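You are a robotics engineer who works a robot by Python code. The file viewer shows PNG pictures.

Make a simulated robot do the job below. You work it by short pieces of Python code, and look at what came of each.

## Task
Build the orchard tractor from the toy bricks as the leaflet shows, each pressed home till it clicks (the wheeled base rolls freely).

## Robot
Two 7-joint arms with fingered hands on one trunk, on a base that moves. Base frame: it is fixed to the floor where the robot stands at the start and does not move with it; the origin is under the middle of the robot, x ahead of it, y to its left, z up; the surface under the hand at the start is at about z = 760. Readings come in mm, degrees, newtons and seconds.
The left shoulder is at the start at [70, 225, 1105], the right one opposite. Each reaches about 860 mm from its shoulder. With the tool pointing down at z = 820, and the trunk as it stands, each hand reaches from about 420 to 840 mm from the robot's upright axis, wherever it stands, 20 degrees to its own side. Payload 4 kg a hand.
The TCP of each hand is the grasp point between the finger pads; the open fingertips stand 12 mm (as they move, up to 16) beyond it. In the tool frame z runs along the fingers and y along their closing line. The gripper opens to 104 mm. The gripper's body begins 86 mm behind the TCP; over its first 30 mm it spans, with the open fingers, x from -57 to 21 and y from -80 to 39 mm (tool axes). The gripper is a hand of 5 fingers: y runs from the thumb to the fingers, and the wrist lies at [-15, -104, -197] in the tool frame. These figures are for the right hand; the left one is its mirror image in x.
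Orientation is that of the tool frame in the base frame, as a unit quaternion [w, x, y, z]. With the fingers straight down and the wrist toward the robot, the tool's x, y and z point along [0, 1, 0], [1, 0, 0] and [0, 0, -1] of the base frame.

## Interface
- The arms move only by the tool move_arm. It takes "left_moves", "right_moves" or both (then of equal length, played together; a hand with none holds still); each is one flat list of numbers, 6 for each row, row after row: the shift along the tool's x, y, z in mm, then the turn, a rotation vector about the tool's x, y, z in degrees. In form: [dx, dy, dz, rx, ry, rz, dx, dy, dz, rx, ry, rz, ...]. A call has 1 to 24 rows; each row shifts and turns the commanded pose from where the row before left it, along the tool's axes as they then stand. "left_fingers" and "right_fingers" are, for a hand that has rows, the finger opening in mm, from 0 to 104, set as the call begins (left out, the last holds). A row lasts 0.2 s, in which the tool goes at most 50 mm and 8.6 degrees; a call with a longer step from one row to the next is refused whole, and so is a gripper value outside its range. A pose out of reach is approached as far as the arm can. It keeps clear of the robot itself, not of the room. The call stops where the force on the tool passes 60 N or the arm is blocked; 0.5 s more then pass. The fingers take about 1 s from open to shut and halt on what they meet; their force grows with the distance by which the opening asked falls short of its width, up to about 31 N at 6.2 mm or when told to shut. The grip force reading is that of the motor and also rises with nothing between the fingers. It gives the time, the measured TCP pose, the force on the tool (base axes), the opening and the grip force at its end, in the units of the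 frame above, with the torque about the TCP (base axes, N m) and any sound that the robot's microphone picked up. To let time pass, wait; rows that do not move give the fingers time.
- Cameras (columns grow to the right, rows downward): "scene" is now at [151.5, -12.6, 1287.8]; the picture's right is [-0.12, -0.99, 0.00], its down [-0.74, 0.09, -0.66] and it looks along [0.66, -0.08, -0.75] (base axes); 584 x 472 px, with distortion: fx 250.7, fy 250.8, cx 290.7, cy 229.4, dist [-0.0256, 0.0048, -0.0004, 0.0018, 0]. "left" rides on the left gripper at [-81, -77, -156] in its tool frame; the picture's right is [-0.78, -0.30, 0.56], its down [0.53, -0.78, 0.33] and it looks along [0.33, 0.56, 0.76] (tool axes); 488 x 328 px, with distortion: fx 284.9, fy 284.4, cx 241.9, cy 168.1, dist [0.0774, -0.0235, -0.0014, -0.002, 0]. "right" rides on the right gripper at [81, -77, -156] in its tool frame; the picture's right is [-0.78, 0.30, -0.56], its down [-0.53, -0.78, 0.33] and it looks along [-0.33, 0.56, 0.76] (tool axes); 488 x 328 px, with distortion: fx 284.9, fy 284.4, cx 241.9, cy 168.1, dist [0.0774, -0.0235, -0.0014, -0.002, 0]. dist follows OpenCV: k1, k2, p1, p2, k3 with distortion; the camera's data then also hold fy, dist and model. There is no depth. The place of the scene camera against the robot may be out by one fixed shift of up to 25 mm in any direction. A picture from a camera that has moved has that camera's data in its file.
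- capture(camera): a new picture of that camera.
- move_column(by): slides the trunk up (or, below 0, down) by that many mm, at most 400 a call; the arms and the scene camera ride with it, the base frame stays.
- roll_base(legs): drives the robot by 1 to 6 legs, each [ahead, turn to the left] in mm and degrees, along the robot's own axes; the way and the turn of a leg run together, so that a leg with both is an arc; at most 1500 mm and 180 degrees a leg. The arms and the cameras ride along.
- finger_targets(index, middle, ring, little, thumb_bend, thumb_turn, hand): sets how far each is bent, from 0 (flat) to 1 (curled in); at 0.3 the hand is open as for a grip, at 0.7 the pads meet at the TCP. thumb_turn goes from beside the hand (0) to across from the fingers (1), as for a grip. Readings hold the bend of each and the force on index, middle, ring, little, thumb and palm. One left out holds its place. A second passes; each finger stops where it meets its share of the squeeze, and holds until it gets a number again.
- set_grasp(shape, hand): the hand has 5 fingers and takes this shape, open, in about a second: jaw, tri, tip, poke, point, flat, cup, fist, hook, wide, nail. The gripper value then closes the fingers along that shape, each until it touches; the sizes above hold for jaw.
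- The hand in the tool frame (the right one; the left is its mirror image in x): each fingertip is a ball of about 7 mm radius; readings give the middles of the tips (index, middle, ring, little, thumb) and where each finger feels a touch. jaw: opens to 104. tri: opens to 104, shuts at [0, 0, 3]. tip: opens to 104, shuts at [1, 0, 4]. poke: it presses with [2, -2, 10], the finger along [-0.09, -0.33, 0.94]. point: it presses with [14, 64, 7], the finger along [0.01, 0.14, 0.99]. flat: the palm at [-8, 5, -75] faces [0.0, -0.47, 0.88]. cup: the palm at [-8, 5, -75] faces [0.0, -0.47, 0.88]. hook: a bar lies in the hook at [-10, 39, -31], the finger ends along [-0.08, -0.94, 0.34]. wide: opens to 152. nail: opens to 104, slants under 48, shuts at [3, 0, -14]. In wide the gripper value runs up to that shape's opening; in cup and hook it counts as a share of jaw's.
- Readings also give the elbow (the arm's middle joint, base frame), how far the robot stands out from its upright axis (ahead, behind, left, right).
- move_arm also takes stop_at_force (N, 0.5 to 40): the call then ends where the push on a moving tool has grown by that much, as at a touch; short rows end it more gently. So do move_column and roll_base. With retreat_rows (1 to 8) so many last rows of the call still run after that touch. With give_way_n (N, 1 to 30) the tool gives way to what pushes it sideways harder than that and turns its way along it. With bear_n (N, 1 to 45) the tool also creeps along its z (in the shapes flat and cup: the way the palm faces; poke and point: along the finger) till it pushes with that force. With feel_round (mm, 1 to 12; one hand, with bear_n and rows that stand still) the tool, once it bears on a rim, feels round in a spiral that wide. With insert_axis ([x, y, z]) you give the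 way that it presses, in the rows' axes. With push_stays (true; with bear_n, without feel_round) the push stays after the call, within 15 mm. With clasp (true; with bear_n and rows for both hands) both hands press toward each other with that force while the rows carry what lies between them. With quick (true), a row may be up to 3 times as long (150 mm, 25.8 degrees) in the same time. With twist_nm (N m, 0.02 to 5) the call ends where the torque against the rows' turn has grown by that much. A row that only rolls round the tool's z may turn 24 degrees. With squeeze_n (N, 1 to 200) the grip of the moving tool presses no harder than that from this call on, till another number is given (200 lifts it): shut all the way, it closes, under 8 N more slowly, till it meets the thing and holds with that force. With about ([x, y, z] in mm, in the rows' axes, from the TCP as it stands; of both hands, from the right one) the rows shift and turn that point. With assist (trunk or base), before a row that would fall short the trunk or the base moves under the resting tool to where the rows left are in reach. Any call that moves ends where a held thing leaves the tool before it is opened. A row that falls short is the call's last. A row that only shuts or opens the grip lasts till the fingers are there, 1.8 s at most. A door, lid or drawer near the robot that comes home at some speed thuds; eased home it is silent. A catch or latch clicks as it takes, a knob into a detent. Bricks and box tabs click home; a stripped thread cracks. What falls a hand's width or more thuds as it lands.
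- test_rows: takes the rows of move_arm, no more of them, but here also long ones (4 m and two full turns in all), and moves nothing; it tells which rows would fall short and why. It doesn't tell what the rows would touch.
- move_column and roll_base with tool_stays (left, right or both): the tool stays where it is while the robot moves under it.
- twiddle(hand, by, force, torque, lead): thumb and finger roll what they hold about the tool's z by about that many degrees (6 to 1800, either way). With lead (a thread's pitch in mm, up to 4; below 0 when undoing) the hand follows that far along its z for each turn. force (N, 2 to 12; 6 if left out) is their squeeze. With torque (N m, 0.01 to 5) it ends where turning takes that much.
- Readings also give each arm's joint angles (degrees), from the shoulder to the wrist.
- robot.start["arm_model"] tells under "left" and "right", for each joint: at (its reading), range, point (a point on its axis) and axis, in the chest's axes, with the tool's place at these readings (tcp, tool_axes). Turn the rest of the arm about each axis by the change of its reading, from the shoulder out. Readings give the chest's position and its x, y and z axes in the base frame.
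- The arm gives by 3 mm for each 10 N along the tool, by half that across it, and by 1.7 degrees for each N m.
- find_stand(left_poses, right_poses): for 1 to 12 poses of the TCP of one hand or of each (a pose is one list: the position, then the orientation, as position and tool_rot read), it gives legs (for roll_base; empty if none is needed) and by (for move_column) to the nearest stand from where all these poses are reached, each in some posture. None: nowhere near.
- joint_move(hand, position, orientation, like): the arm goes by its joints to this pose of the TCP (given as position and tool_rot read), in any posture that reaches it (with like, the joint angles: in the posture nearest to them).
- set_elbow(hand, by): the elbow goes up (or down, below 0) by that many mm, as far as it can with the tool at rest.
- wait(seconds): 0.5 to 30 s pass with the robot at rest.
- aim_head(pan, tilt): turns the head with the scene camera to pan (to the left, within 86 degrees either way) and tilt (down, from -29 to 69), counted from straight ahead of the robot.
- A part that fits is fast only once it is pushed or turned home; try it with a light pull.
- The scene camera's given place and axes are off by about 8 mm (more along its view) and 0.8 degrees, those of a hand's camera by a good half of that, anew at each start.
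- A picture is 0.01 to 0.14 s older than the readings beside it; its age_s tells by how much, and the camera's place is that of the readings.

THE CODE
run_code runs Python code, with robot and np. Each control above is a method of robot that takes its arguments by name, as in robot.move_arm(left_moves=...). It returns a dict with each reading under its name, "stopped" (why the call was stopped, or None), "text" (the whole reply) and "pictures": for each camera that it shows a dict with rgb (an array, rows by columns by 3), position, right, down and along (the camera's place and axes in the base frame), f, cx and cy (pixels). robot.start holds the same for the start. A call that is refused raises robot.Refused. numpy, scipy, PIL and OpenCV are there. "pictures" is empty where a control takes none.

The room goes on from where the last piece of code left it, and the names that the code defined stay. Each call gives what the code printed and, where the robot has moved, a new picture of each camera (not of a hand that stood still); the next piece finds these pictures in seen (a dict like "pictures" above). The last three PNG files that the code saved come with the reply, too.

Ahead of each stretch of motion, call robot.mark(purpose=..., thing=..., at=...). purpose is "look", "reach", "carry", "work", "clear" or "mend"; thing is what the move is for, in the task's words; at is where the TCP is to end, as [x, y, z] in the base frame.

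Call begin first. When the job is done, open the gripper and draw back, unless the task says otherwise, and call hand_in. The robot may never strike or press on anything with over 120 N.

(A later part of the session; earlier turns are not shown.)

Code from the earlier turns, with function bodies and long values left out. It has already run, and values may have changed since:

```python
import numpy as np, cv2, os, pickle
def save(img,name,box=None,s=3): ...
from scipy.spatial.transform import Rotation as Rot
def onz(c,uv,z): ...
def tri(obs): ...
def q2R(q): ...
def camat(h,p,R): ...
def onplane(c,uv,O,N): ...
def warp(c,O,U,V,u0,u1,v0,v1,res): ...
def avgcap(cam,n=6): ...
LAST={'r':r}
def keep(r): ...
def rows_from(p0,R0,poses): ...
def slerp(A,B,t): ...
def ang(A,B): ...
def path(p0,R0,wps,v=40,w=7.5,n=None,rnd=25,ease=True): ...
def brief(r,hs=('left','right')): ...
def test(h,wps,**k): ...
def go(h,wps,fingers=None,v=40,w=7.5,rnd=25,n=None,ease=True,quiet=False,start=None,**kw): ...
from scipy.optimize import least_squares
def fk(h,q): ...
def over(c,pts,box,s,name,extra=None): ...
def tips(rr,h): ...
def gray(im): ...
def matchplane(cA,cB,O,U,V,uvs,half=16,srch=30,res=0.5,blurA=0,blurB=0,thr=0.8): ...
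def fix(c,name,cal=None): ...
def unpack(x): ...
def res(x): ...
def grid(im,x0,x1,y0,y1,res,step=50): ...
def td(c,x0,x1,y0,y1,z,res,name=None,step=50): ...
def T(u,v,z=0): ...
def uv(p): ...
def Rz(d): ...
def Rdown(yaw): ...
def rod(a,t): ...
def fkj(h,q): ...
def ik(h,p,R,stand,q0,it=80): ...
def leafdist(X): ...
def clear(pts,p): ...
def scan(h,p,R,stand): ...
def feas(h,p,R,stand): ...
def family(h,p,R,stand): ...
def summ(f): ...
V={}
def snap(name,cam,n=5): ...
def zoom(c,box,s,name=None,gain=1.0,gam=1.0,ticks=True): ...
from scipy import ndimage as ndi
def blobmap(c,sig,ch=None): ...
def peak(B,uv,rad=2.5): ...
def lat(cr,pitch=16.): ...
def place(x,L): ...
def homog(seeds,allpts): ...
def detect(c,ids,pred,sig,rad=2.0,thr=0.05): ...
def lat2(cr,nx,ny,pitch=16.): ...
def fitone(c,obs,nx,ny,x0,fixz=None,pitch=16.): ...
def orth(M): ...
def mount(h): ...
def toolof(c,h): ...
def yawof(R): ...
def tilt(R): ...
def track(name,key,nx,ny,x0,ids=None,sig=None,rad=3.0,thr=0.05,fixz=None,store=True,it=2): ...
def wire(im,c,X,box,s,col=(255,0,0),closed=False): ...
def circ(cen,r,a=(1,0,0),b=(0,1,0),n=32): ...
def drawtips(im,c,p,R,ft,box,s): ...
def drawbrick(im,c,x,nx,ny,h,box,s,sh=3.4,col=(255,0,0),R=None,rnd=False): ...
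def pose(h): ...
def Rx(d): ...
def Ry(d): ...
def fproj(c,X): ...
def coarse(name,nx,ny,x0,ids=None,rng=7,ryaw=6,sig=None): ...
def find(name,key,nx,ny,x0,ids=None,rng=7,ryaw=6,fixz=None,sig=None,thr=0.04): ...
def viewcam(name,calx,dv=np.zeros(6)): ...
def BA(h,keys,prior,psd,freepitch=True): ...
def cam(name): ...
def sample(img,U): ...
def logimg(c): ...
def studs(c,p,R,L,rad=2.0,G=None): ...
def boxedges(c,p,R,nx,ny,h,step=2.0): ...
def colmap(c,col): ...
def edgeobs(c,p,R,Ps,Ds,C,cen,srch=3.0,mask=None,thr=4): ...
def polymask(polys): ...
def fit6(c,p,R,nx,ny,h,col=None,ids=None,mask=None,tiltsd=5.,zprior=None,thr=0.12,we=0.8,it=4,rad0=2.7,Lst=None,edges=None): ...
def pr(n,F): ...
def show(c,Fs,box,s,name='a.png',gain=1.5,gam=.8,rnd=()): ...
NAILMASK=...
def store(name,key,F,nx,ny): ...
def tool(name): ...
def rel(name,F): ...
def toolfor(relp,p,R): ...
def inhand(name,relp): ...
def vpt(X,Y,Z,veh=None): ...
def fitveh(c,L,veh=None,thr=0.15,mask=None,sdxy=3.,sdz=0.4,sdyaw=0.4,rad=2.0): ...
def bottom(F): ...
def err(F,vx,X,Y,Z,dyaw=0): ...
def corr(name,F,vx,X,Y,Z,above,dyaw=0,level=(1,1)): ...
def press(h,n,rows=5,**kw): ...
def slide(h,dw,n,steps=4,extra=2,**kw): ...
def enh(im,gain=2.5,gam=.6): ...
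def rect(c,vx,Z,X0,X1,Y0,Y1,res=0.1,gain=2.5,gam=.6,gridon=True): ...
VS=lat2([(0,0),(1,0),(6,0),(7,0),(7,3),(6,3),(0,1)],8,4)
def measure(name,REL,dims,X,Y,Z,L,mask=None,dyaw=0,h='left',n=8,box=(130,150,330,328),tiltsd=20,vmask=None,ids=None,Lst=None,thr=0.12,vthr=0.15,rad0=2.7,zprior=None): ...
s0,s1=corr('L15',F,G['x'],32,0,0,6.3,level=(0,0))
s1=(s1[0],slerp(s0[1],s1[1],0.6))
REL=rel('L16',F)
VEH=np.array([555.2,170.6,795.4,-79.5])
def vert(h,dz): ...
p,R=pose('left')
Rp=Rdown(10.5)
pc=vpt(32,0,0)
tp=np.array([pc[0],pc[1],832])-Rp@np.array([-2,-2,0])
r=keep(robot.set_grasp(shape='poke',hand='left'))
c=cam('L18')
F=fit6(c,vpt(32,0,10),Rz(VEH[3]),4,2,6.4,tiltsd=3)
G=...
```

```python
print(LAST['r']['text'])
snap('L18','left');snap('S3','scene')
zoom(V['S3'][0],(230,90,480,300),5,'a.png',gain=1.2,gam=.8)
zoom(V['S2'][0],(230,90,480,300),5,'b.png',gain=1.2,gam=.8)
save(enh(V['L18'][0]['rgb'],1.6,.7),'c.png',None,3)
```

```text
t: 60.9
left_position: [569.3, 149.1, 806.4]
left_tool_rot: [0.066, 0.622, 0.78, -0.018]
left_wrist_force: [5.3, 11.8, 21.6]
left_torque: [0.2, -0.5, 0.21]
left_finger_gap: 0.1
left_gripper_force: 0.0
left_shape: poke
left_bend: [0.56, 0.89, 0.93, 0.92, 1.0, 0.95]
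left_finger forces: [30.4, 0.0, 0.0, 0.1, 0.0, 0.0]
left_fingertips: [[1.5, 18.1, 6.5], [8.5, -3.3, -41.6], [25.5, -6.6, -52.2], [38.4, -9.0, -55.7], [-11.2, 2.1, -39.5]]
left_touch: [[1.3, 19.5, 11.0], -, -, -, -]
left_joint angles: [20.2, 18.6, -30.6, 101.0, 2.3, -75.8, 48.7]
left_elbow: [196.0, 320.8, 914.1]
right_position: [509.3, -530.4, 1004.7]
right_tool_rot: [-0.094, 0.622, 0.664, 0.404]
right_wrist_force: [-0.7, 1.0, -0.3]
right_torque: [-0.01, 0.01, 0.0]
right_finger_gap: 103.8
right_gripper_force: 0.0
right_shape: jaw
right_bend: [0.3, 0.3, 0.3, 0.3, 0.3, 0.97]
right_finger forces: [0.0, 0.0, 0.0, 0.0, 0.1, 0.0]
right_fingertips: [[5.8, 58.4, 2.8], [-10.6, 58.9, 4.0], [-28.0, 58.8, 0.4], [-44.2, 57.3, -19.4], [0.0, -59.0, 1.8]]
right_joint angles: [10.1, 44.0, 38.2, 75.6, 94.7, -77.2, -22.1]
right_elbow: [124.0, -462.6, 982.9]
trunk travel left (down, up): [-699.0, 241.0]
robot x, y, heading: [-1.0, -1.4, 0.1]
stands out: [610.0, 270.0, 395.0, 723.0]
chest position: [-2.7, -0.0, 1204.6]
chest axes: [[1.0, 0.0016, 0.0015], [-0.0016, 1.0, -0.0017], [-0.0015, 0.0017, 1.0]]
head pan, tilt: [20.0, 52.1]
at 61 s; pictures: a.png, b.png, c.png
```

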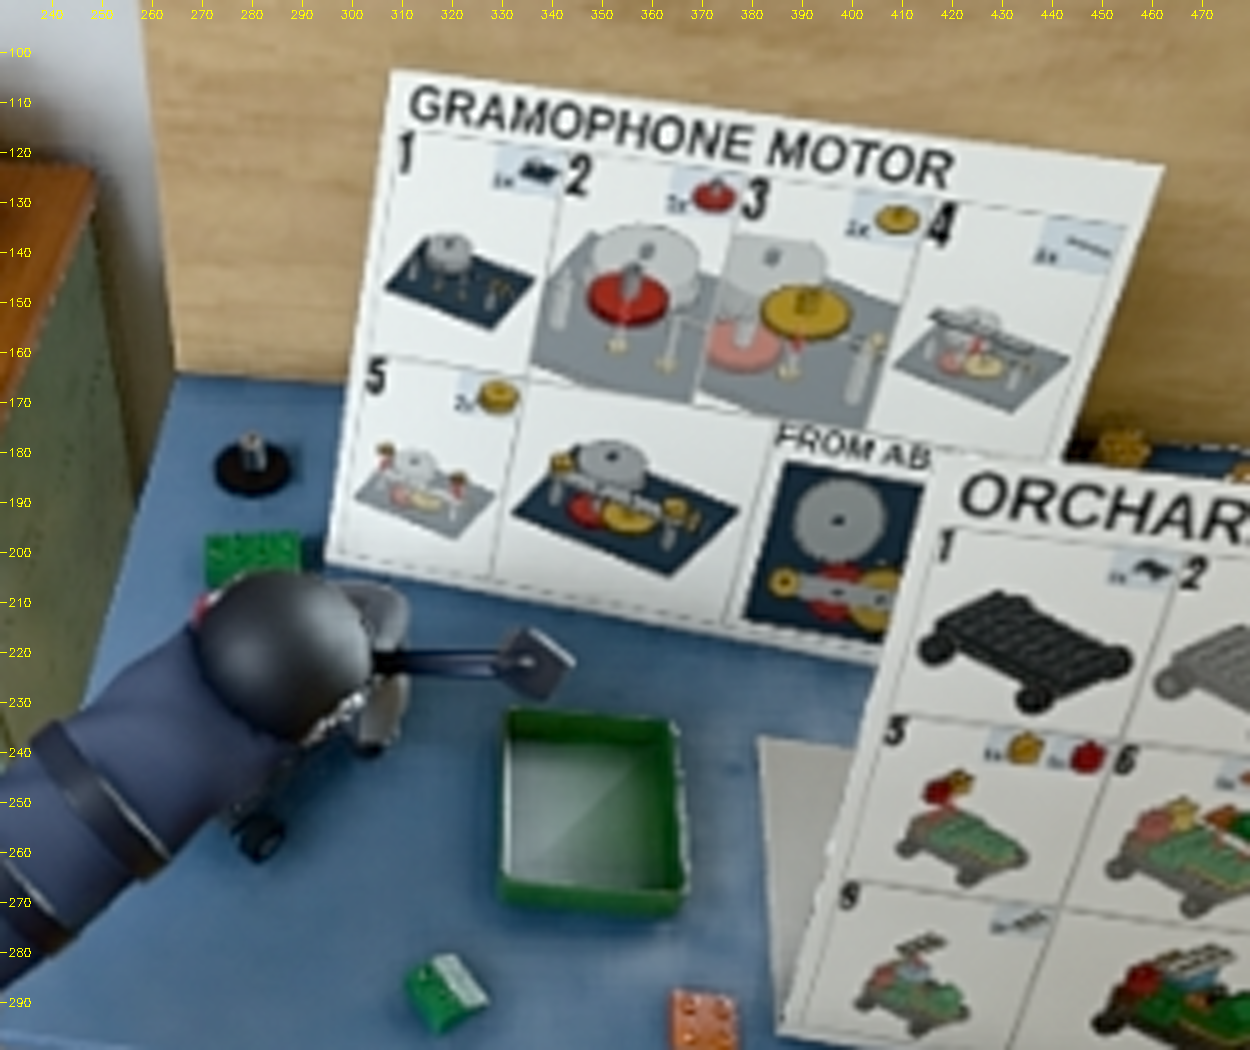

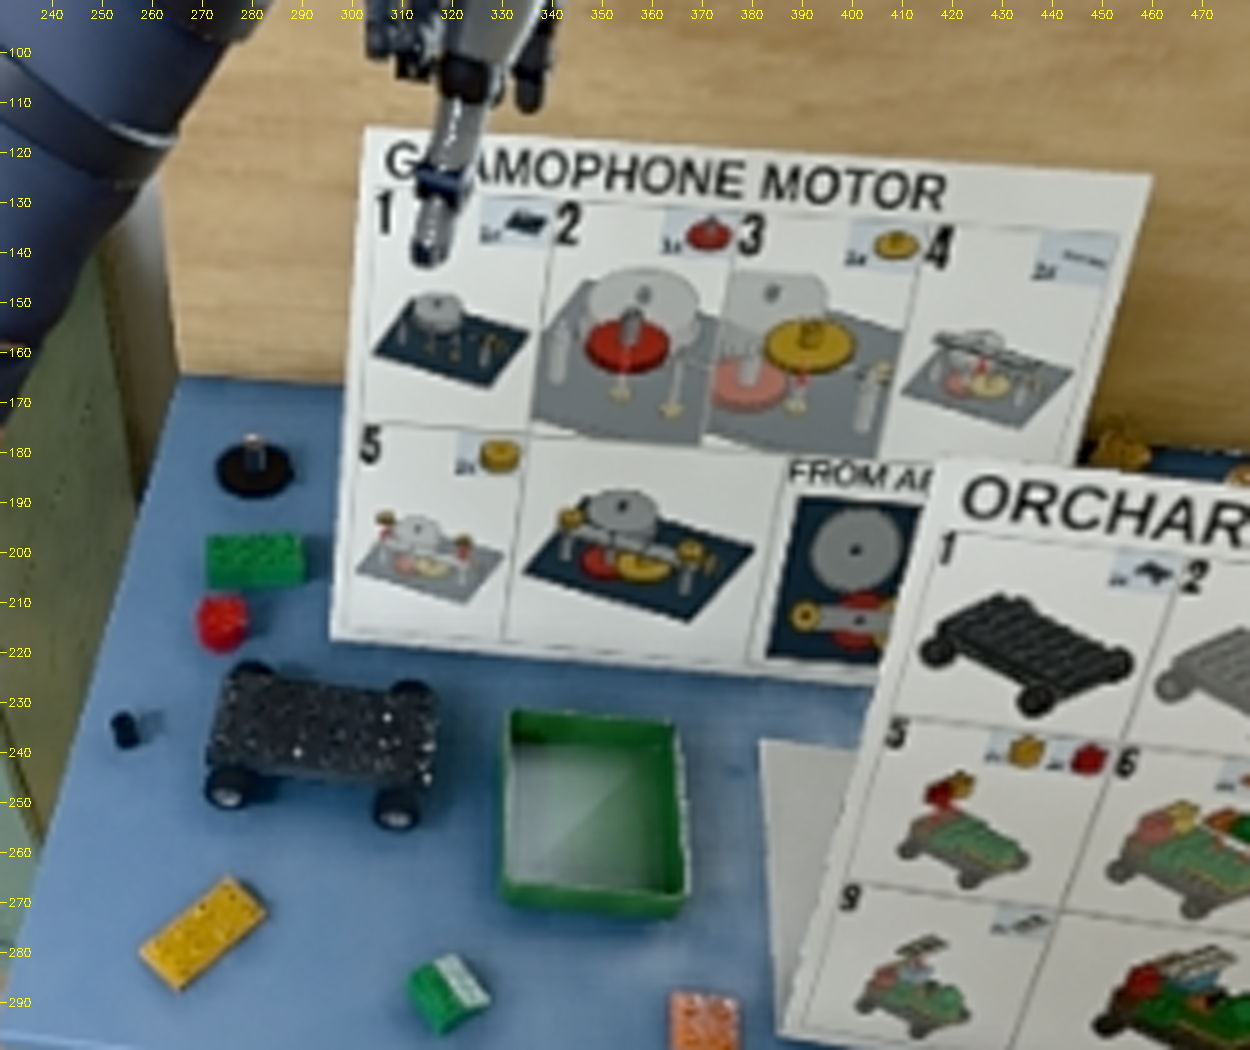

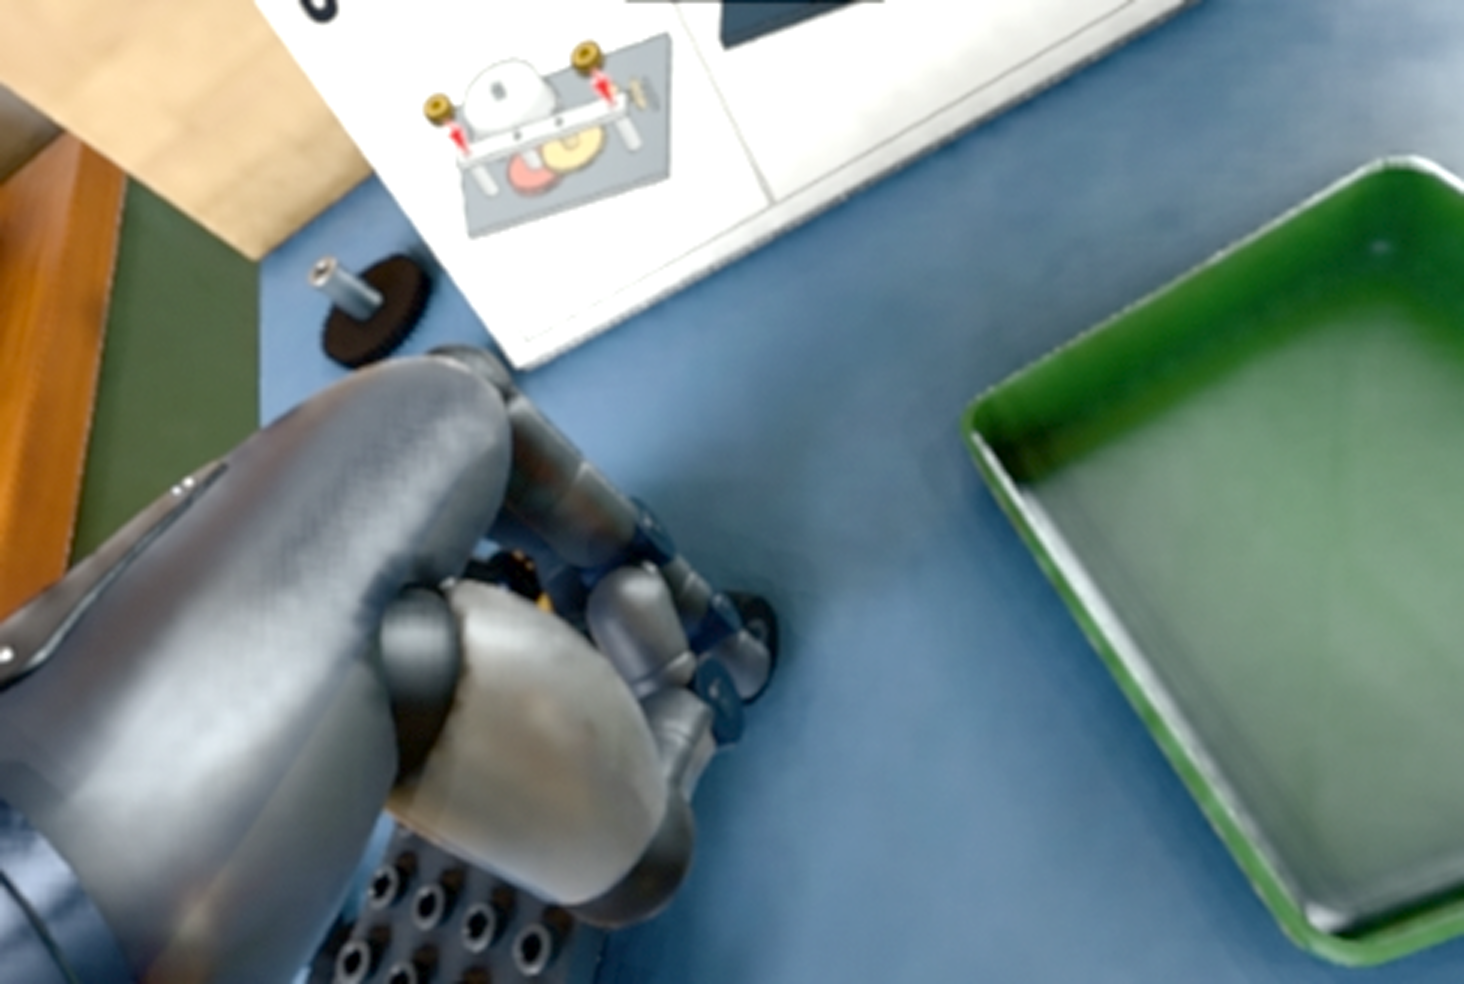

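```python
c=cam('L18');s3=fix(V['S3'][0],'scene');s2=fix(V['S2'][0],'scene')
print('studs',onz(c,[(128,295),(143.5,301.5),(160,308),(177.5,314.5),(117.5,320)],795.4))
p,R=tool('L18');print('tip',p+R@np.array([1.3,19.5,11.]))
print('wheel',onz(s3,[(282,259)],775),onz(c,[(254,215)],775))
print('leaf BL before',onz(s2,[(296,217.5),(400,226)],761),'after',onz(s3,[(295,202.5),(400,222)],761),onz(c,[(173,123),(398,0)],761))
print('yellow far',onz(s2,[(454,180),(479,185)],772))
```

```text
studs [[534.87 242.39 795.4 ]
 [528.19 226.8  795.4 ]
 [521.92 211.53 795.4 ]
 [516.08 196.61 795.4 ]
 [519.74 249.63 795.4 ]]
tip [585.33 147.68 789.  ]
wheel [[478.24 178.04 775.  ]] [[576.72 142.8  775.  ]]
leaf BL before [[ 645.92  195.56  761.  ]
 [ 721.71 -124.26  761.  ]] after [[ 707.11  218.87  761.  ]
 [ 737.1  -123.6   761.  ]] [[722.59 236.79 761.  ]
 [741.72 -12.47 761.  ]]
yellow far [[ 994.76 -287.79  772.  ]
 [ 996.65 -371.4   772.  ]]
at 61 s; pictures: none, as the robot has not moved
```

```python
print(tri([(s3,(295,202.5)),(c,(173,123))]))
print(tri([(s3,(329.3,195*0+168.5)),(c,(196,18.5))]))
print(tri([(s3,(280,177)),(c,(107.3,89.5))]), tri([(s2,(280.3,177.5)),(cam('L1'),(240,212))]))
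print('BL before',tri([(s2,(296,217.5)),(cam('L1'),(314.5,256))]))
zoom(V['S3'][0],(280,185,340,225),12,'a.png');zoom(V['L18'][0],(140,90,220,140),9,'b.png')
```

```text
(array([682.42, 208.73, 792.96]), [array([ 0.5, -0.8]), array([0.4, 3.3])])
(array([838.54, 159.4 , 806.43]), [array([-5.8,  3.2]), array([  6.6, -21. ])])
(array([759.59, 290.43, 811.42]), [array([ 0.3, -0.4]), array([0. , 1.4])]) (array([787.12, 303.04, 781.74]), [array([0.3, 0.2]), array([-0.5,  0.1])])
BL before (array([639.21, 194.27, 769.73]), [array([-0.3, -0.1]), array([ 0.5, -0.2])])
at 61 s; pictures: a.png, b.png
```

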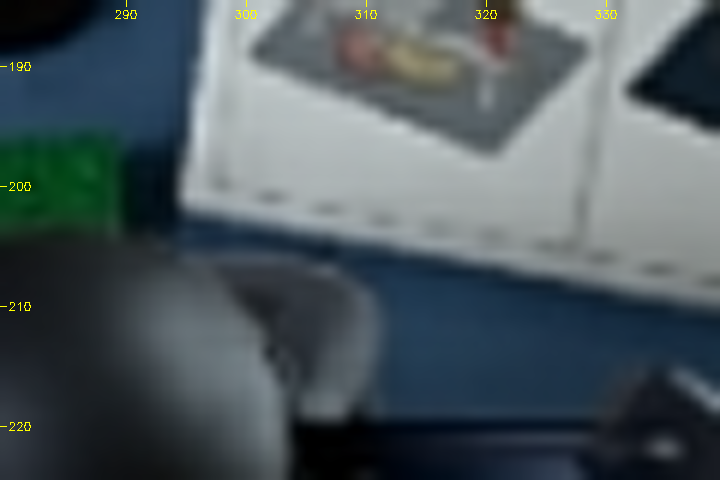

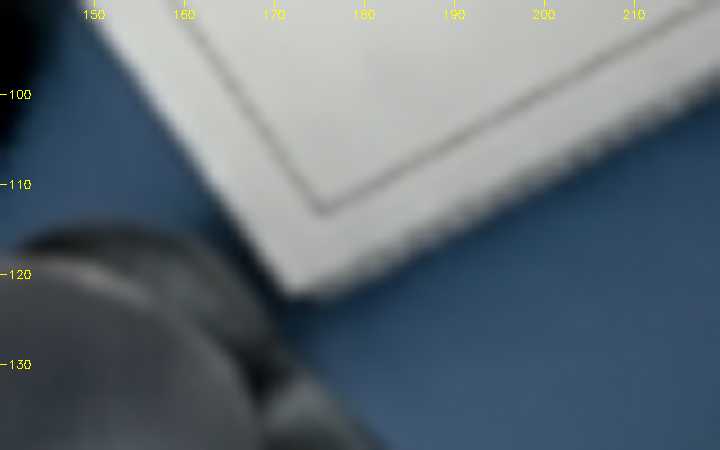

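```python
class Stop(Exception): pass
def need(r):
    if r['stopped']: raise Stop(r['stopped'])
    return r
robot.mark(purpose="mend",thing="wheeled base",at=[570,165,870])
R=q2R(LAST['r']['left_tool_rot']);rows=[]
for d in [(2,1.5,2.5)]*6+[(1,0,4),(0,0,10),(-2,2,20),(-3,3,20),(-1,1,8)]: rows+=[float(k) for k in R.T@np.array(d)]+[0,0,0]
r=keep(robot.move_arm(left_moves=rows));brief(r,('left',));print(r['left_fingertips'])
snap('L19','left');snap('S4','scene');save(enh(V['L19'][0]['rgb'],1.6,.7),'a.png',None,3)
```

```text
t 64.0 stopped: None | base [-1.2, -1.4, 0.0] chest z 1205.8
  left [574.2, 157.6, 870.5] [0.053, 0.626, 0.778, -0.034] F [0.1, 0.3, 0.6] T [0.0, 0.0, -0.01] gap 0.1 grip 0.1 ff [0.0, 0.0, 0.0, 0.0, 0.0, 0.0] J [26.2, 19.3, -27.3, 105.9, 9.4, -87.0, 44.7]
  >> left joints allow a turn about the tool's z of: [210.0, -60.0]
[[-3.6, -0.3, 3.6], [9.1, -4.4, -46.9], [24.6, -7.2, -54.7], [37.0, -7.6, -61.9], [-6.5, -2.9, -40.5]]
at 64 s; pictures: scene, left, a.png
```

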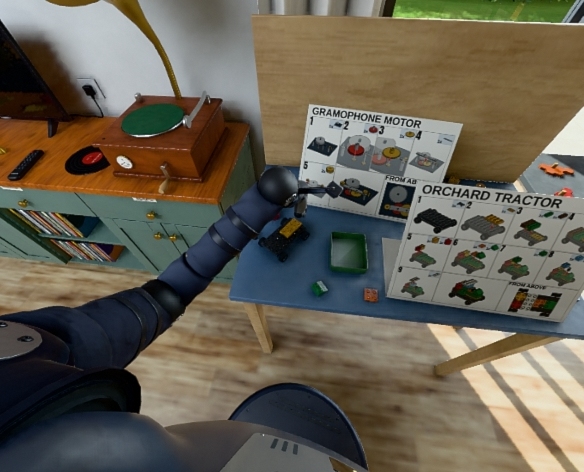

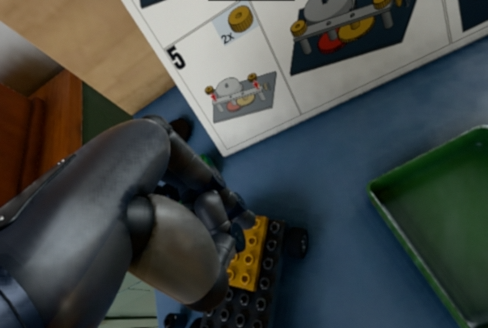

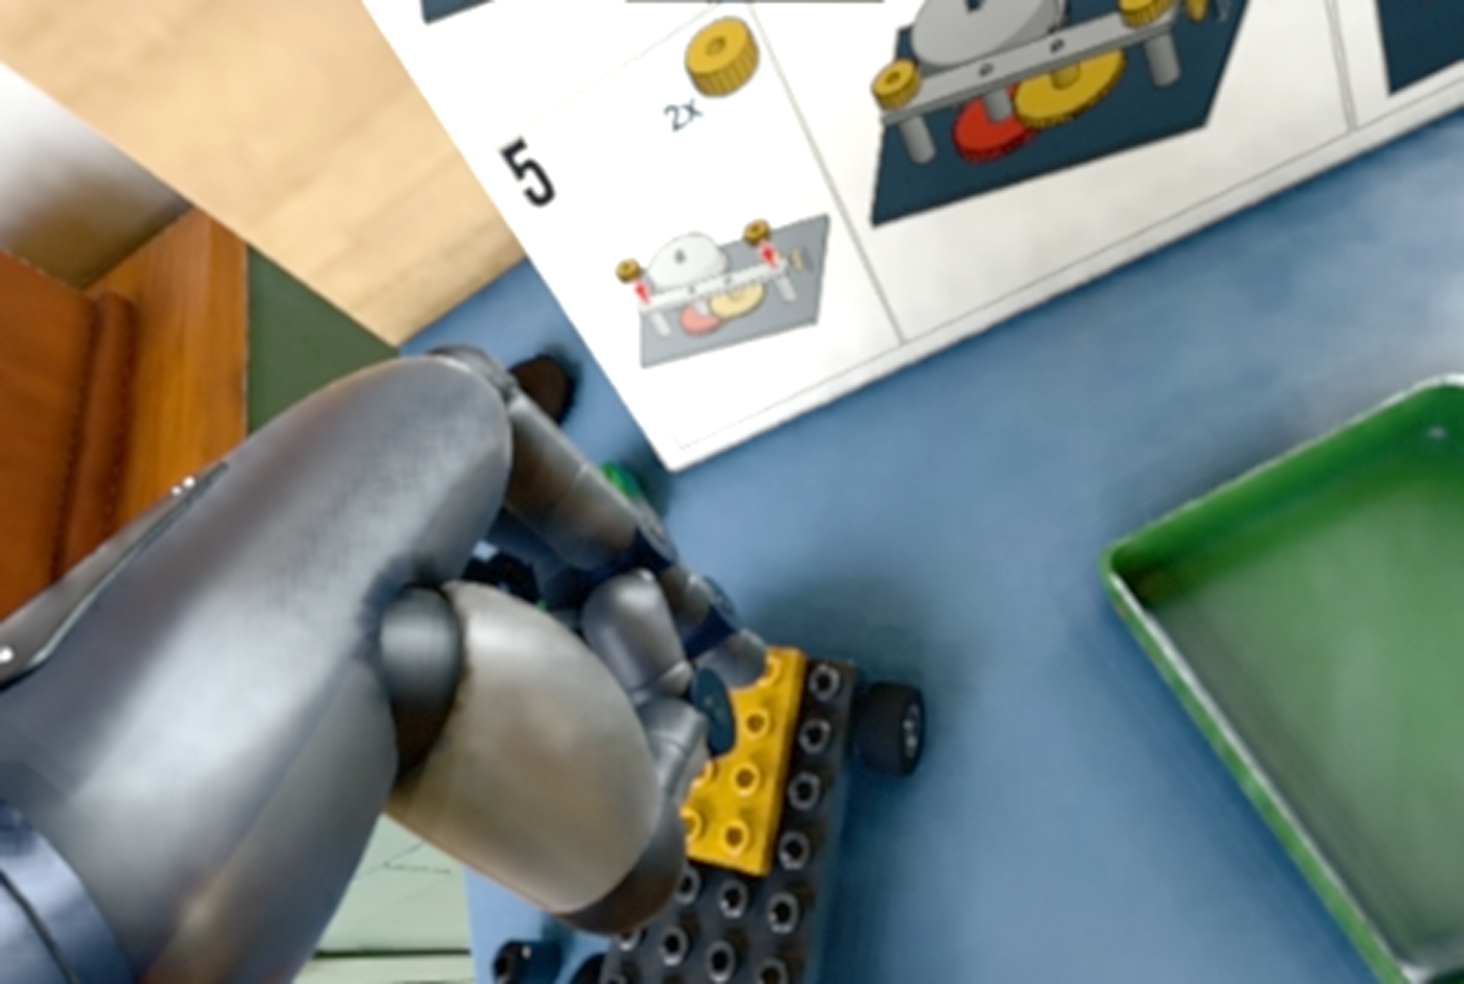

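```python
c=cam('L19')
A=onz(c,[(274.5,227),(260.5,303.7)],795.4);yw=np.degrees(np.arctan2(*(A[0]-A[1])[[1,0]]));print(A,yw,np.linalg.norm(A[0]-A[1]))
v0=np.r_[A[0]-Rz(yw)@[56,-24,0],yw]
Lv=lat2([(a,0) for a in range(3,8)]+[(3,1),(3,2),(2,1),(2,2)],8,4)
G=fitveh(c,Lv,veh=v0,sdyaw=5,thr=.3);print(G['x'],G['ns'],G['rs']);VEH=G['x'].copy()
POKEMASK=polymask([[(150,100),(215,160),(256,215),(254,228),(246,232),(245,250),(234,262),(230,300),(205,312),(0,328),(0,200)]])
F=fit6(c,vpt(32,0,8.5),Rz(VEH[3]),4,2,6.4,tiltsd=3,mask=POKEMASK,rad0=2.9);pr('plate',F);print(err(F,VEH,32,0,0))
# height of the plate if it is on the grid
s=least_squares(lambda z:(fproj(c,place(VEH,F['Ls']+[32,0,z[0]]))-F['Us']).ravel(),[8.]);print('on-grid height',s.x,np.sqrt(np.mean(s.fun**2)))
show(c,[F,G],(170,200,320,328),7,gain=2.,gam=.6)
s4=fix(V['S4'][0],'scene')
print('BL',onz(c,[(223.5,156.5),(487,37)],763),onz(s4,[(295.5,202.5),(400,222)],763),tri([(c,(223.5,156.5)),(cam('L18'),(172.5,122.5))]))
print('BL before',onz(cam('L1'),[(314.5,256),(487,118)],763),onz(s2,[(296,217.5),(400,226)],763))
zoom(V['S4'][0],(230,90,480,300),5,'b.png',gain=1.2,gam=.8)
```

```text
[[587.77 158.44 795.4 ]
 [528.37 181.85 795.4 ]] -21.51095206377655 63.840827657275135
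[544.63 201.45 795.16 -21.29] 8 0.16458498765341964
plate p [574.07 190.42 802.25] yaw -20.07 tilt [-0.05  0.02] studs 3 edge 0 rms 0.01 sd [0.6  1.02 2.23 2.99 2.94 1.64]
(array([-0.56,  0.41,  0.7 ]), np.float64(1.2199517330159608), array([-0.05, -0.  ]))
on-grid height [7.4] 0.41717564731237794
BL [[705.95 221.04 763.  ]
 [724.8  -65.59 763.  ]] [[ 705.89  218.06  763.  ]
 [ 735.89 -122.14  763.  ]] (array([675.25, 199.62, 804.59]), [array([-0.3,  0.4]), array([ 0.4, -0.5])])
BL before [[ 640.94  197.33  763.  ]
 [ 711.07 -137.69  763.  ]] [[ 644.31  195.02  763.  ]
 [ 719.86 -123.76  763.  ]]
at 64 s; pictures: a.png, b.png
```

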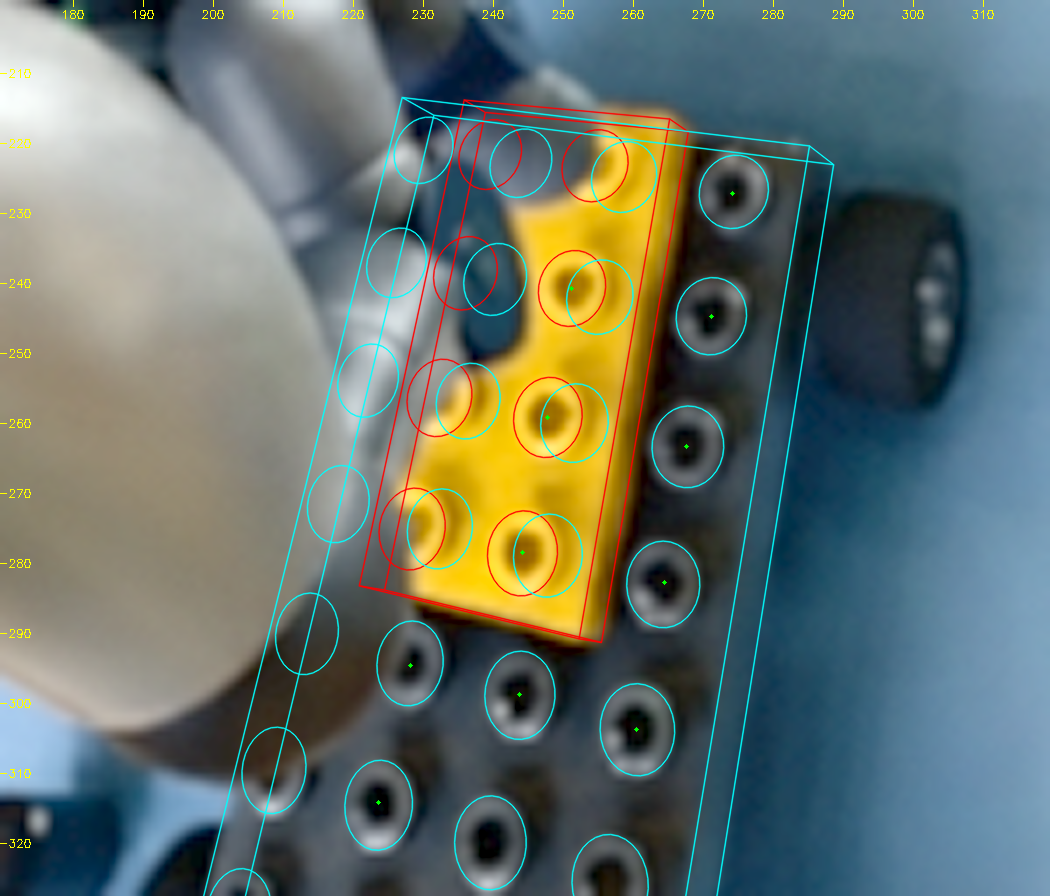

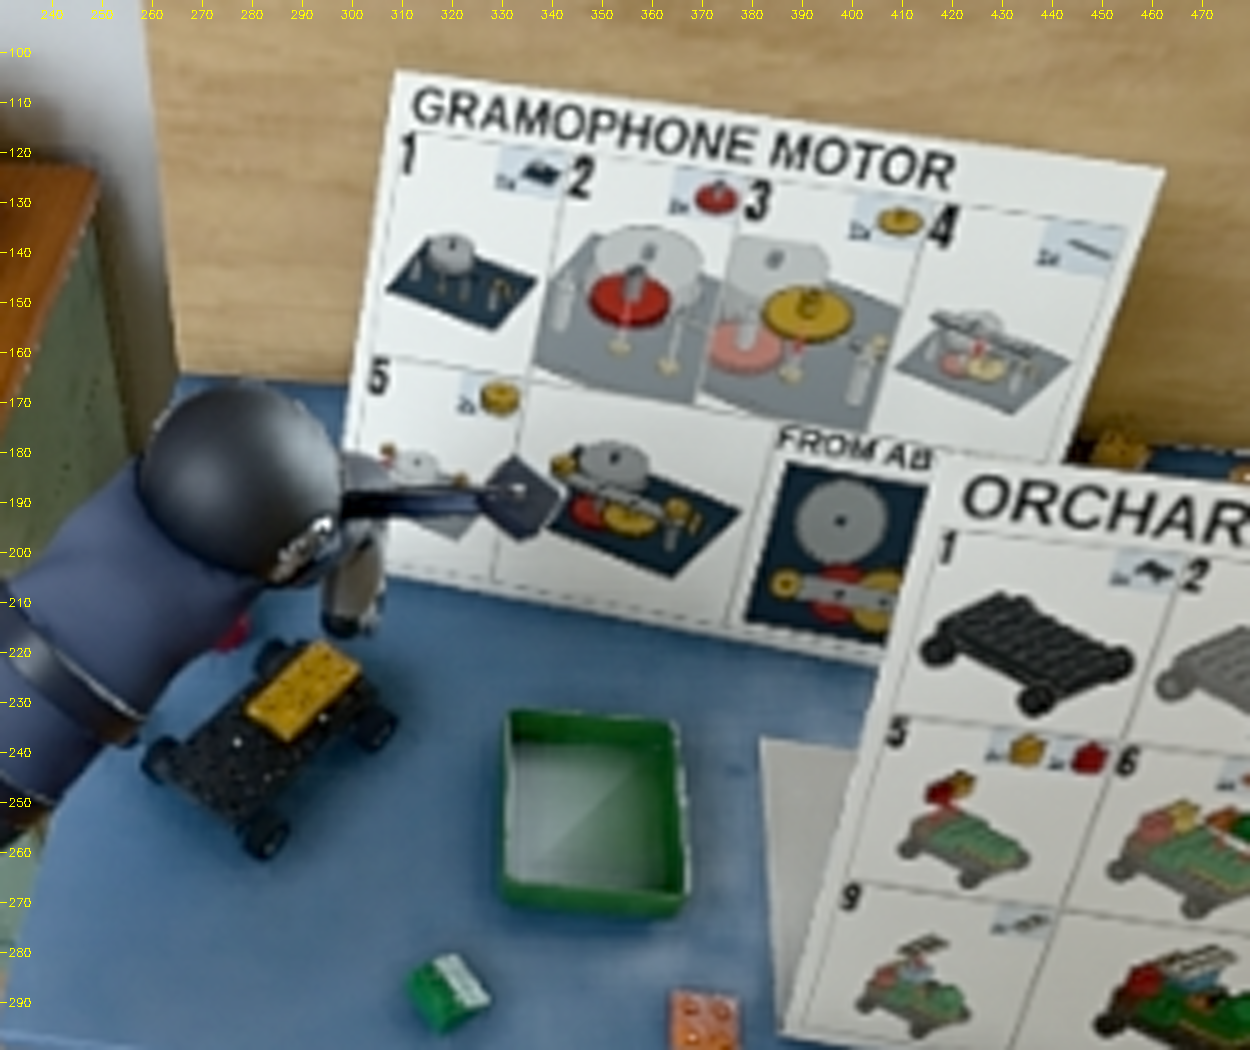

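```python
def align(a,b):
    a=np.array(a,float)/np.linalg.norm(a);b=np.array(b,float)/np.linalg.norm(b);v=np.cross(a,b)
    return Rot.from_rotvec(v/max(np.linalg.norm(v),1e-9)*np.arccos(np.clip(a@b,-1,1))).as_matrix()
Rp=Rdown(5)@align([0.09,-0.33,0.94],[0,0,1])
tipc=np.array([-3.2,-0.5,3.6]);pc=vpt(32,0,7.4)
tp=pc+[0,0,7+1.5]-Rp@tipc
robot.mark(purpose="work",thing="yellow plate (step 2)",at=[float(k) for k in tp-[0,0,6]])
r=need(go('left',[(tp+[0,0,18],Rp),(tp,Rp)],v=22,rnd=8))
r=press('left',6,rows=4)
snap('L20','left');zoom(cam('L20'),(150,130,350,328),5,'a.png',gain=2,gam=.7)
```

```text
t 65.4 stopped: None | base [-1.2, -1.4, 0.0] chest z 1204.7
  left [571.4, 192.7, 815.3] [0.147, 0.667, 0.725, 0.093] F [-0.1, 0.0, -0.4] T [-0.01, -0.01, 0.0] gap 0.1 grip 0.0 ff [0.0, 0.1, 0.0, 0.1, 0.0, 0.0] J [11.0, 27.7, -28.2, 107.1, -3.9, -55.9, 47.3]
  >> left joints allow a turn about the tool's z of: [60.0, -70.0]
t 66.7 stopped: None | base [-1.2, -1.4, 0.0] chest z 1203.5
  left [572.9, 192.7, 807.5] [0.149, 0.666, 0.725, 0.093] F [-0.4, 0.1, 4.2] T [0.0, 0.02, 0.0] gap 0.1 grip 0.1 ff [4.8, 0.1, 0.0, 0.0, 0.0, 0.0] J [10.6, 27.3, -28.3, 106.0, -4.7, -54.5, 47.6]
  >> left joints allow a turn about the tool's z of: [60.0, -70.0]
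[[-2.6, -1.2, 3.0], [9.1, -4.4, -46.9], [24.6, -7.2, -54.7], [37.0, -7.6, -61.9], [-6.5, -2.9, -40.5]] [[-3.2, -0.6, 9.4], None, None, None, None]
at 67 s; pictures: scene, left, a.png
```

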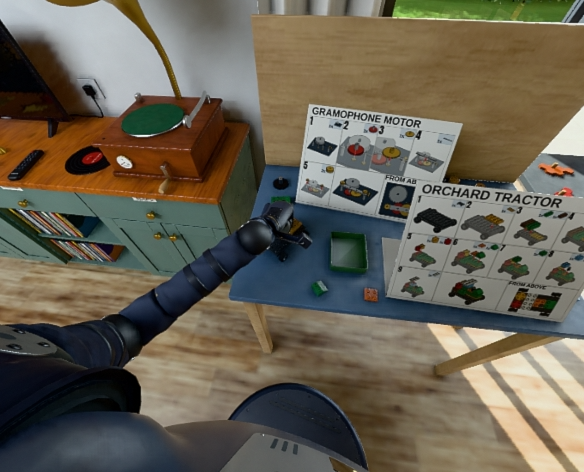

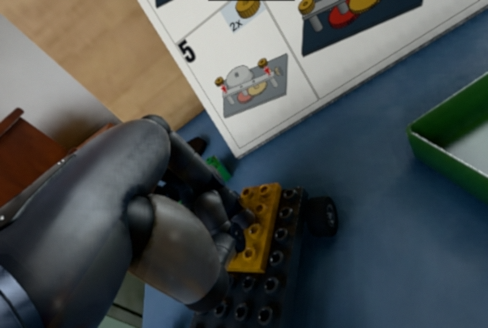

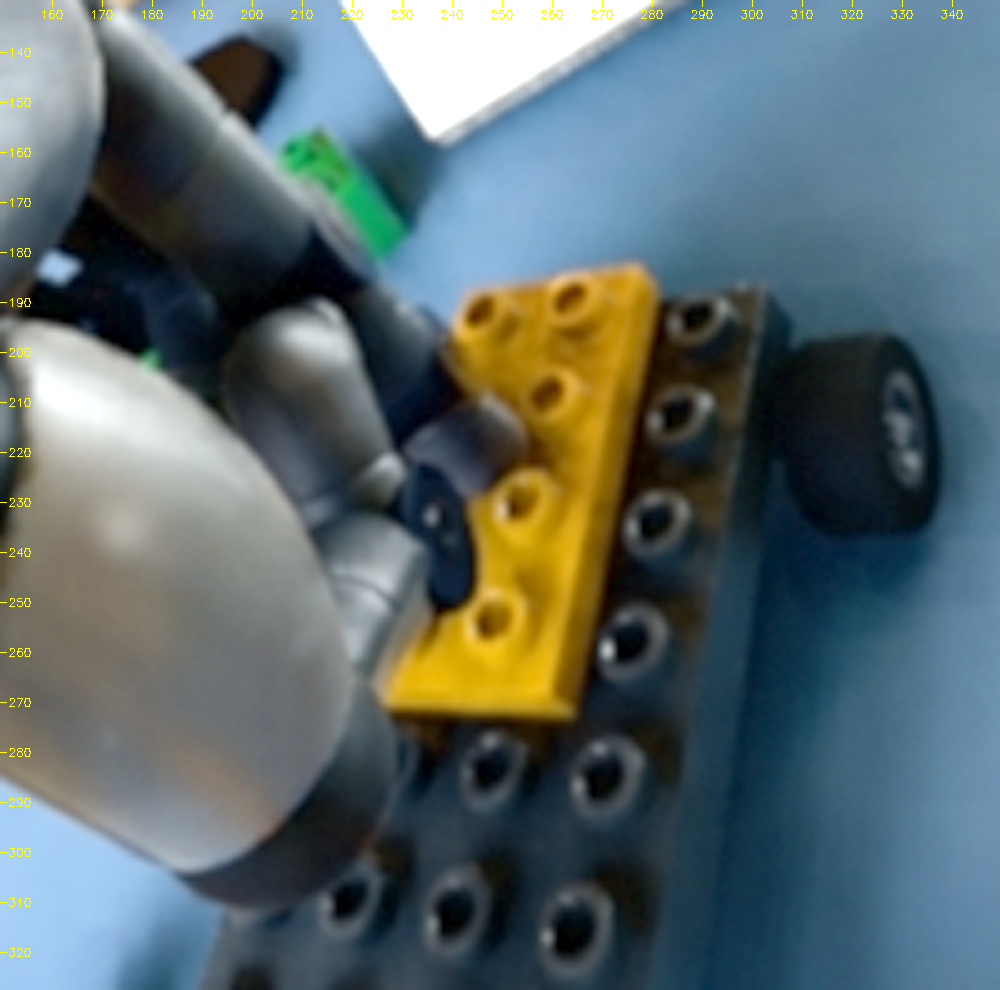

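```python
def seat(name,Lv,Lb,mask=None,vthr=.3,z0=0,box=(170,150,350,328)):
    """on-grid height error of brick studs Lb (home places in the vehicle frame)"""
    c=cam(name);G=fitveh(c,Lv,thr=vthr,mask=mask,sdz=1.,sdyaw=2);x=G['x'];Lb=np.array(Lb,float)
    so=studs(c,x[:3],Rz(x[3]),Lb+[0,0,z0],2.7);ok=[i for i,(u,s) in enumerate(so) if u is not None and s>0.12 and not(mask is not None and mask(u[None])[0])]
    U=np.array([so[i][0] for i in ok]);s=least_squares(lambda z:(fproj(c,place(x,Lb[ok]+[0,0,z[0]]))-U).ravel(),[0.],loss='soft_l1',f_scale=.3)
    print('veh',x,G['ns'],round(G['rs'],2),'| brick above home %.2f'%s.x[0],len(ok),'rms %.2f'%np.sqrt(np.mean(s.fun**2)));return G
LYP=lat2([(a,b) for a in range(4) for b in range(2)],4,2)+[32,0,6.4]
seat('L20',Lv,LYP,POKEMASK,z0=1)
r=press('left',25,rows=6)
snap('L21','left');G=seat('L21',Lv,LYP,POKEMASK);zoom(cam('L21'),(150,130,350,328),5,'a.png',gain=2,gam=.7)
```

```text
veh [543.72 200.16 795.68 -21.25] 7 0.1 | brick above home 1.59 5 rms 0.86
t 69.0 stopped: None | base [-1.2, -1.4, 0.0] chest z 1203.3
  left [571.5, 190.8, 806.6] [0.16, 0.667, 0.721, 0.1] F [0.0, -0.8, 25.4] T [-0.02, -0.19, 0.02] gap 0.1 grip 0.1 ff [25.2, 0.1, 0.1, 0.1, 0.1, 0.1] J [9.8, 26.9, -27.9, 105.3, -6.3, -52.1, 48.2]
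  >> left joints allow a turn about the tool's z of: [60.0, -70.0]
  >> heard: click
[[-2.5, 1.5, 3.2], [9.1, -4.4, -46.9], [24.6, -7.2, -54.7], [37.0, -7.6, -61.9], [-6.5, -2.9, -40.5]] [[0.0, 4.7, 11.6], None, None, None, None]
veh [544.63 201.45 795.16 -21.29] 0 0 | brick above home 1.85 3 rms 1.89
at 69 s; pictures: scene, a.png
```

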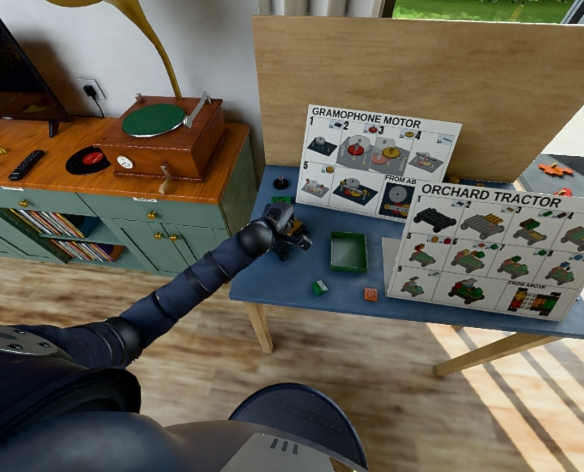

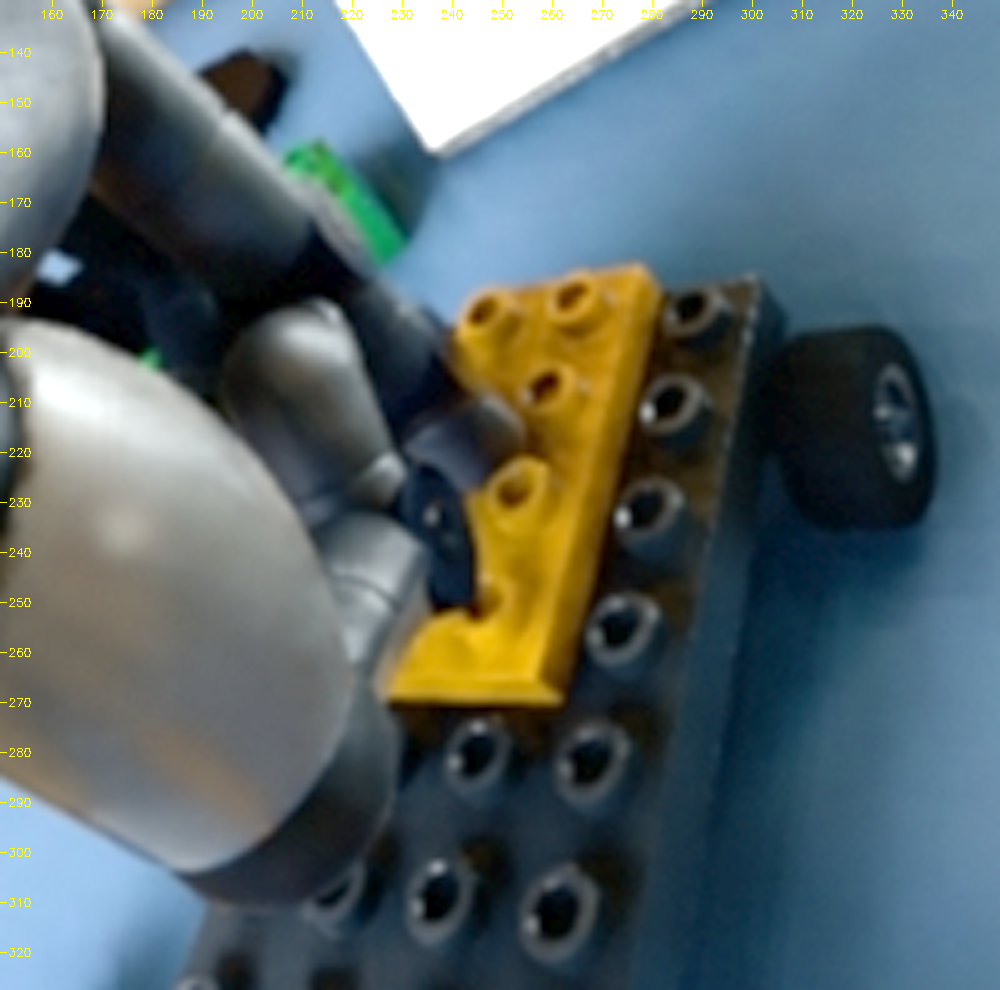

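```python
robot.mark(purpose="clear",thing="yellow plate (step 2)",at=[565,190,860])
r=keep(robot.move_arm(left_moves=vert('left',4)+vert('left',6)+vert('left',15)+vert('left',22)+vert('left',12)));brief(r,('left',))
snap('L22','left');G=seat('L22',Lv,LYP,POKEMASK);VEH=G['x'].copy()
snap('S5','scene',n=10);zoom(V['S5'][0],(430,160,560,220),10,'a.png',gain=1.6,gam=.7)
import datetime;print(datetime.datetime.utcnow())
```

```text
t 70.8 stopped: None | base [-1.2, -1.4, 0.0] chest z 1202.2
  left [572.6, 191.9, 847.3] [0.147, 0.666, 0.725, 0.093] F [0.2, 0.5, 0.2] T [-0.02, 0.0, -0.01] gap 0.1 grip 0.0 ff [0.0, 0.0, 0.0, 0.1, 0.0, 0.0] J [13.0, 28.1, -27.0, 111.2, -1.0, -61.3, 45.1]
  >> left joints allow a turn about the tool's z of: [240.0, -80.0]
Traceback (most recent call last):
  File "code56", line 4, in <module>
    snap('L22','left');G=seat('L22',Lv,LYP,POKEMASK);VEH=G['x'].copy()
                         ~~~~^^^^^^^^^^^^^^^^^^^^^^^
  File "code55", line 6, in seat
    U=np.array([so[i][0] for i in ok]);s=least_squares(lambda z:(fproj(c,place(x,Lb[ok]+[0,0,z[0]]))-U).ravel(),[0.],loss='soft_l1',f_scale=.3)
                                         ~~~~~~~~~~~~~^^^^^^^^^^^^^^^^^^^^^^^^^^^^^^^^^^^^^^^^^^^^^^^^^^^^^^^^^^^^^^^^^^^^^^^^^^^^^^^^^^^^^^^^^
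  File "code55", line 6, in <lambda>
    U=np.array([so[i][0] for i in ok]);s=least_squares(lambda z:(fproj(c,place(x,Lb[ok]+[0,0,z[0]]))-U).ravel(),[0.],loss='soft_l1',f_scale=.3)
                                                                 ~~~~~~~~~~~~~~~~~~~~~~~~~~~~~~~~~~~^~
ValueError: operands could not be broadcast together with shapes (0,2) (0,)
at 71 s; pictures: scene, left
```

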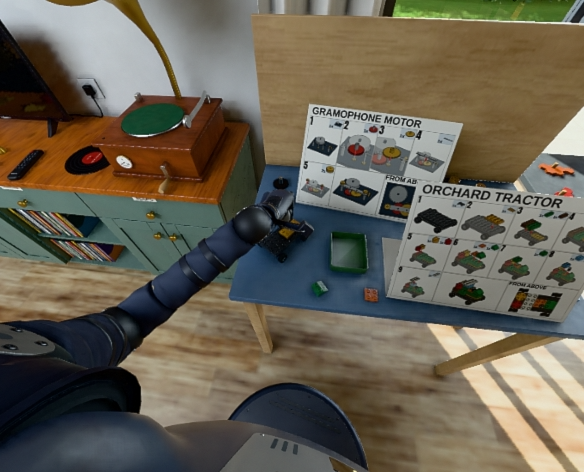

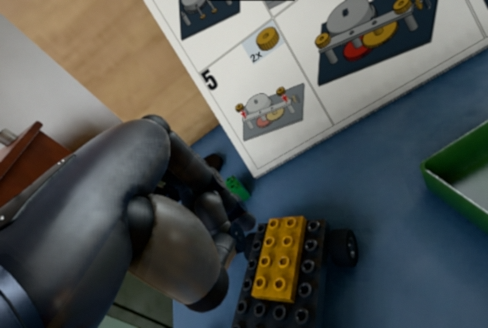

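```python
_g2=np.arange(-5,5.01,0.5);_r2=np.hypot(*np.meshgrid(_g2,_g2));_T2=((_r2>3.0)&(_r2<4.4)).astype(np.float32);_T2/=_T2.sum();_i2=(_r2<2.5).astype(np.float32);_T2-=_i2/_i2.sum()
def search(c,L,x0,rng=7,ryaw=4,cap=0.6,mask=None,dyaw=1.0):
    L=np.array(L,float);x0=np.array(x0,float);G=logimg(c);Rv=Rz(x0[3]);E=np.abs(L[:,:2]).max()*1.45+rng+8;g=np.arange(-E,E,.5);A,B=np.meshgrid(g,g);maps={}
    for z in set(np.round(L[:,2],1)):
        U=fproj(c,x0[:3]+np.stack([A,B,np.full_like(A,z)],-1)@Rv.T);m=cv2.filter2D(sample(G,U).astype(np.float32),-1,_T2)
        m[(U[...,0]<4)|(U[...,1]<4)|(U[...,0]>G.shape[1]-5)|(U[...,1]>G.shape[0]-5)]=0
        if mask is not None:m[mask(U)]=0
        maps[z]=np.clip(m,-cap/2,cap)
    d=np.arange(-rng,rng+.1,.5);DX,DY=np.meshgrid(d,d);best=(-99,None)
    for yw in np.arange(-ryaw,ryaw+.01,dyaw):
        S_=0
        for l in L@Rz(yw).T: S_=S_+ndi.map_coordinates(maps[np.round(l[2],1)],[(l[1]+DY+E)/.5,(l[0]+DX+E)/.5],order=1)
        i=np.unravel_index(S_.argmax(),S_.shape)
        if S_[i]>best[0]:best=(S_[i],np.r_[x0[:3]+Rv@[DX[i],DY[i],0],x0[3]+yw])
    return best[1],best[0]
TOP=np.zeros((8,4))   # height of the top studs over the base's studs, per cell
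TOP[4:8,1:3]=6.4;NOSTUD=set()
def topstuds(excl=()):
    return np.array([[(a-3.5)*16,(b-1.5)*16,TOP[a,b]] for a in range(8) for b in range(4) if (a,b) not in NOSTUD and (a,b) not in excl])
c=cam('L22');x,sc=search(c,topstuds(),VEH,rng=7.5,mask=POKEMASK);print(x,sc);VEH=x
G=seat('L22',[l for l in topstuds() if l[2]==0 and l[1]<20],LYP,POKEMASK);VEH=G['x'].copy()
show(c,[G],(200,190,380,328),6,'b.png',gain=2,gam=.7)
snap('S5','scene',n=10);zoom(V['S5'][0],(430,160,560,220),10,'a.png',gain=1.6,gam=.7)
```

```text
[541.48 201.61 795.16 -21.29] 10.858862
veh [540.34 200.97 796.68 -21.79] 6 0.09 | brick above home 0.34 8 rms 0.37
at 71 s; pictures: b.png, a.png
```

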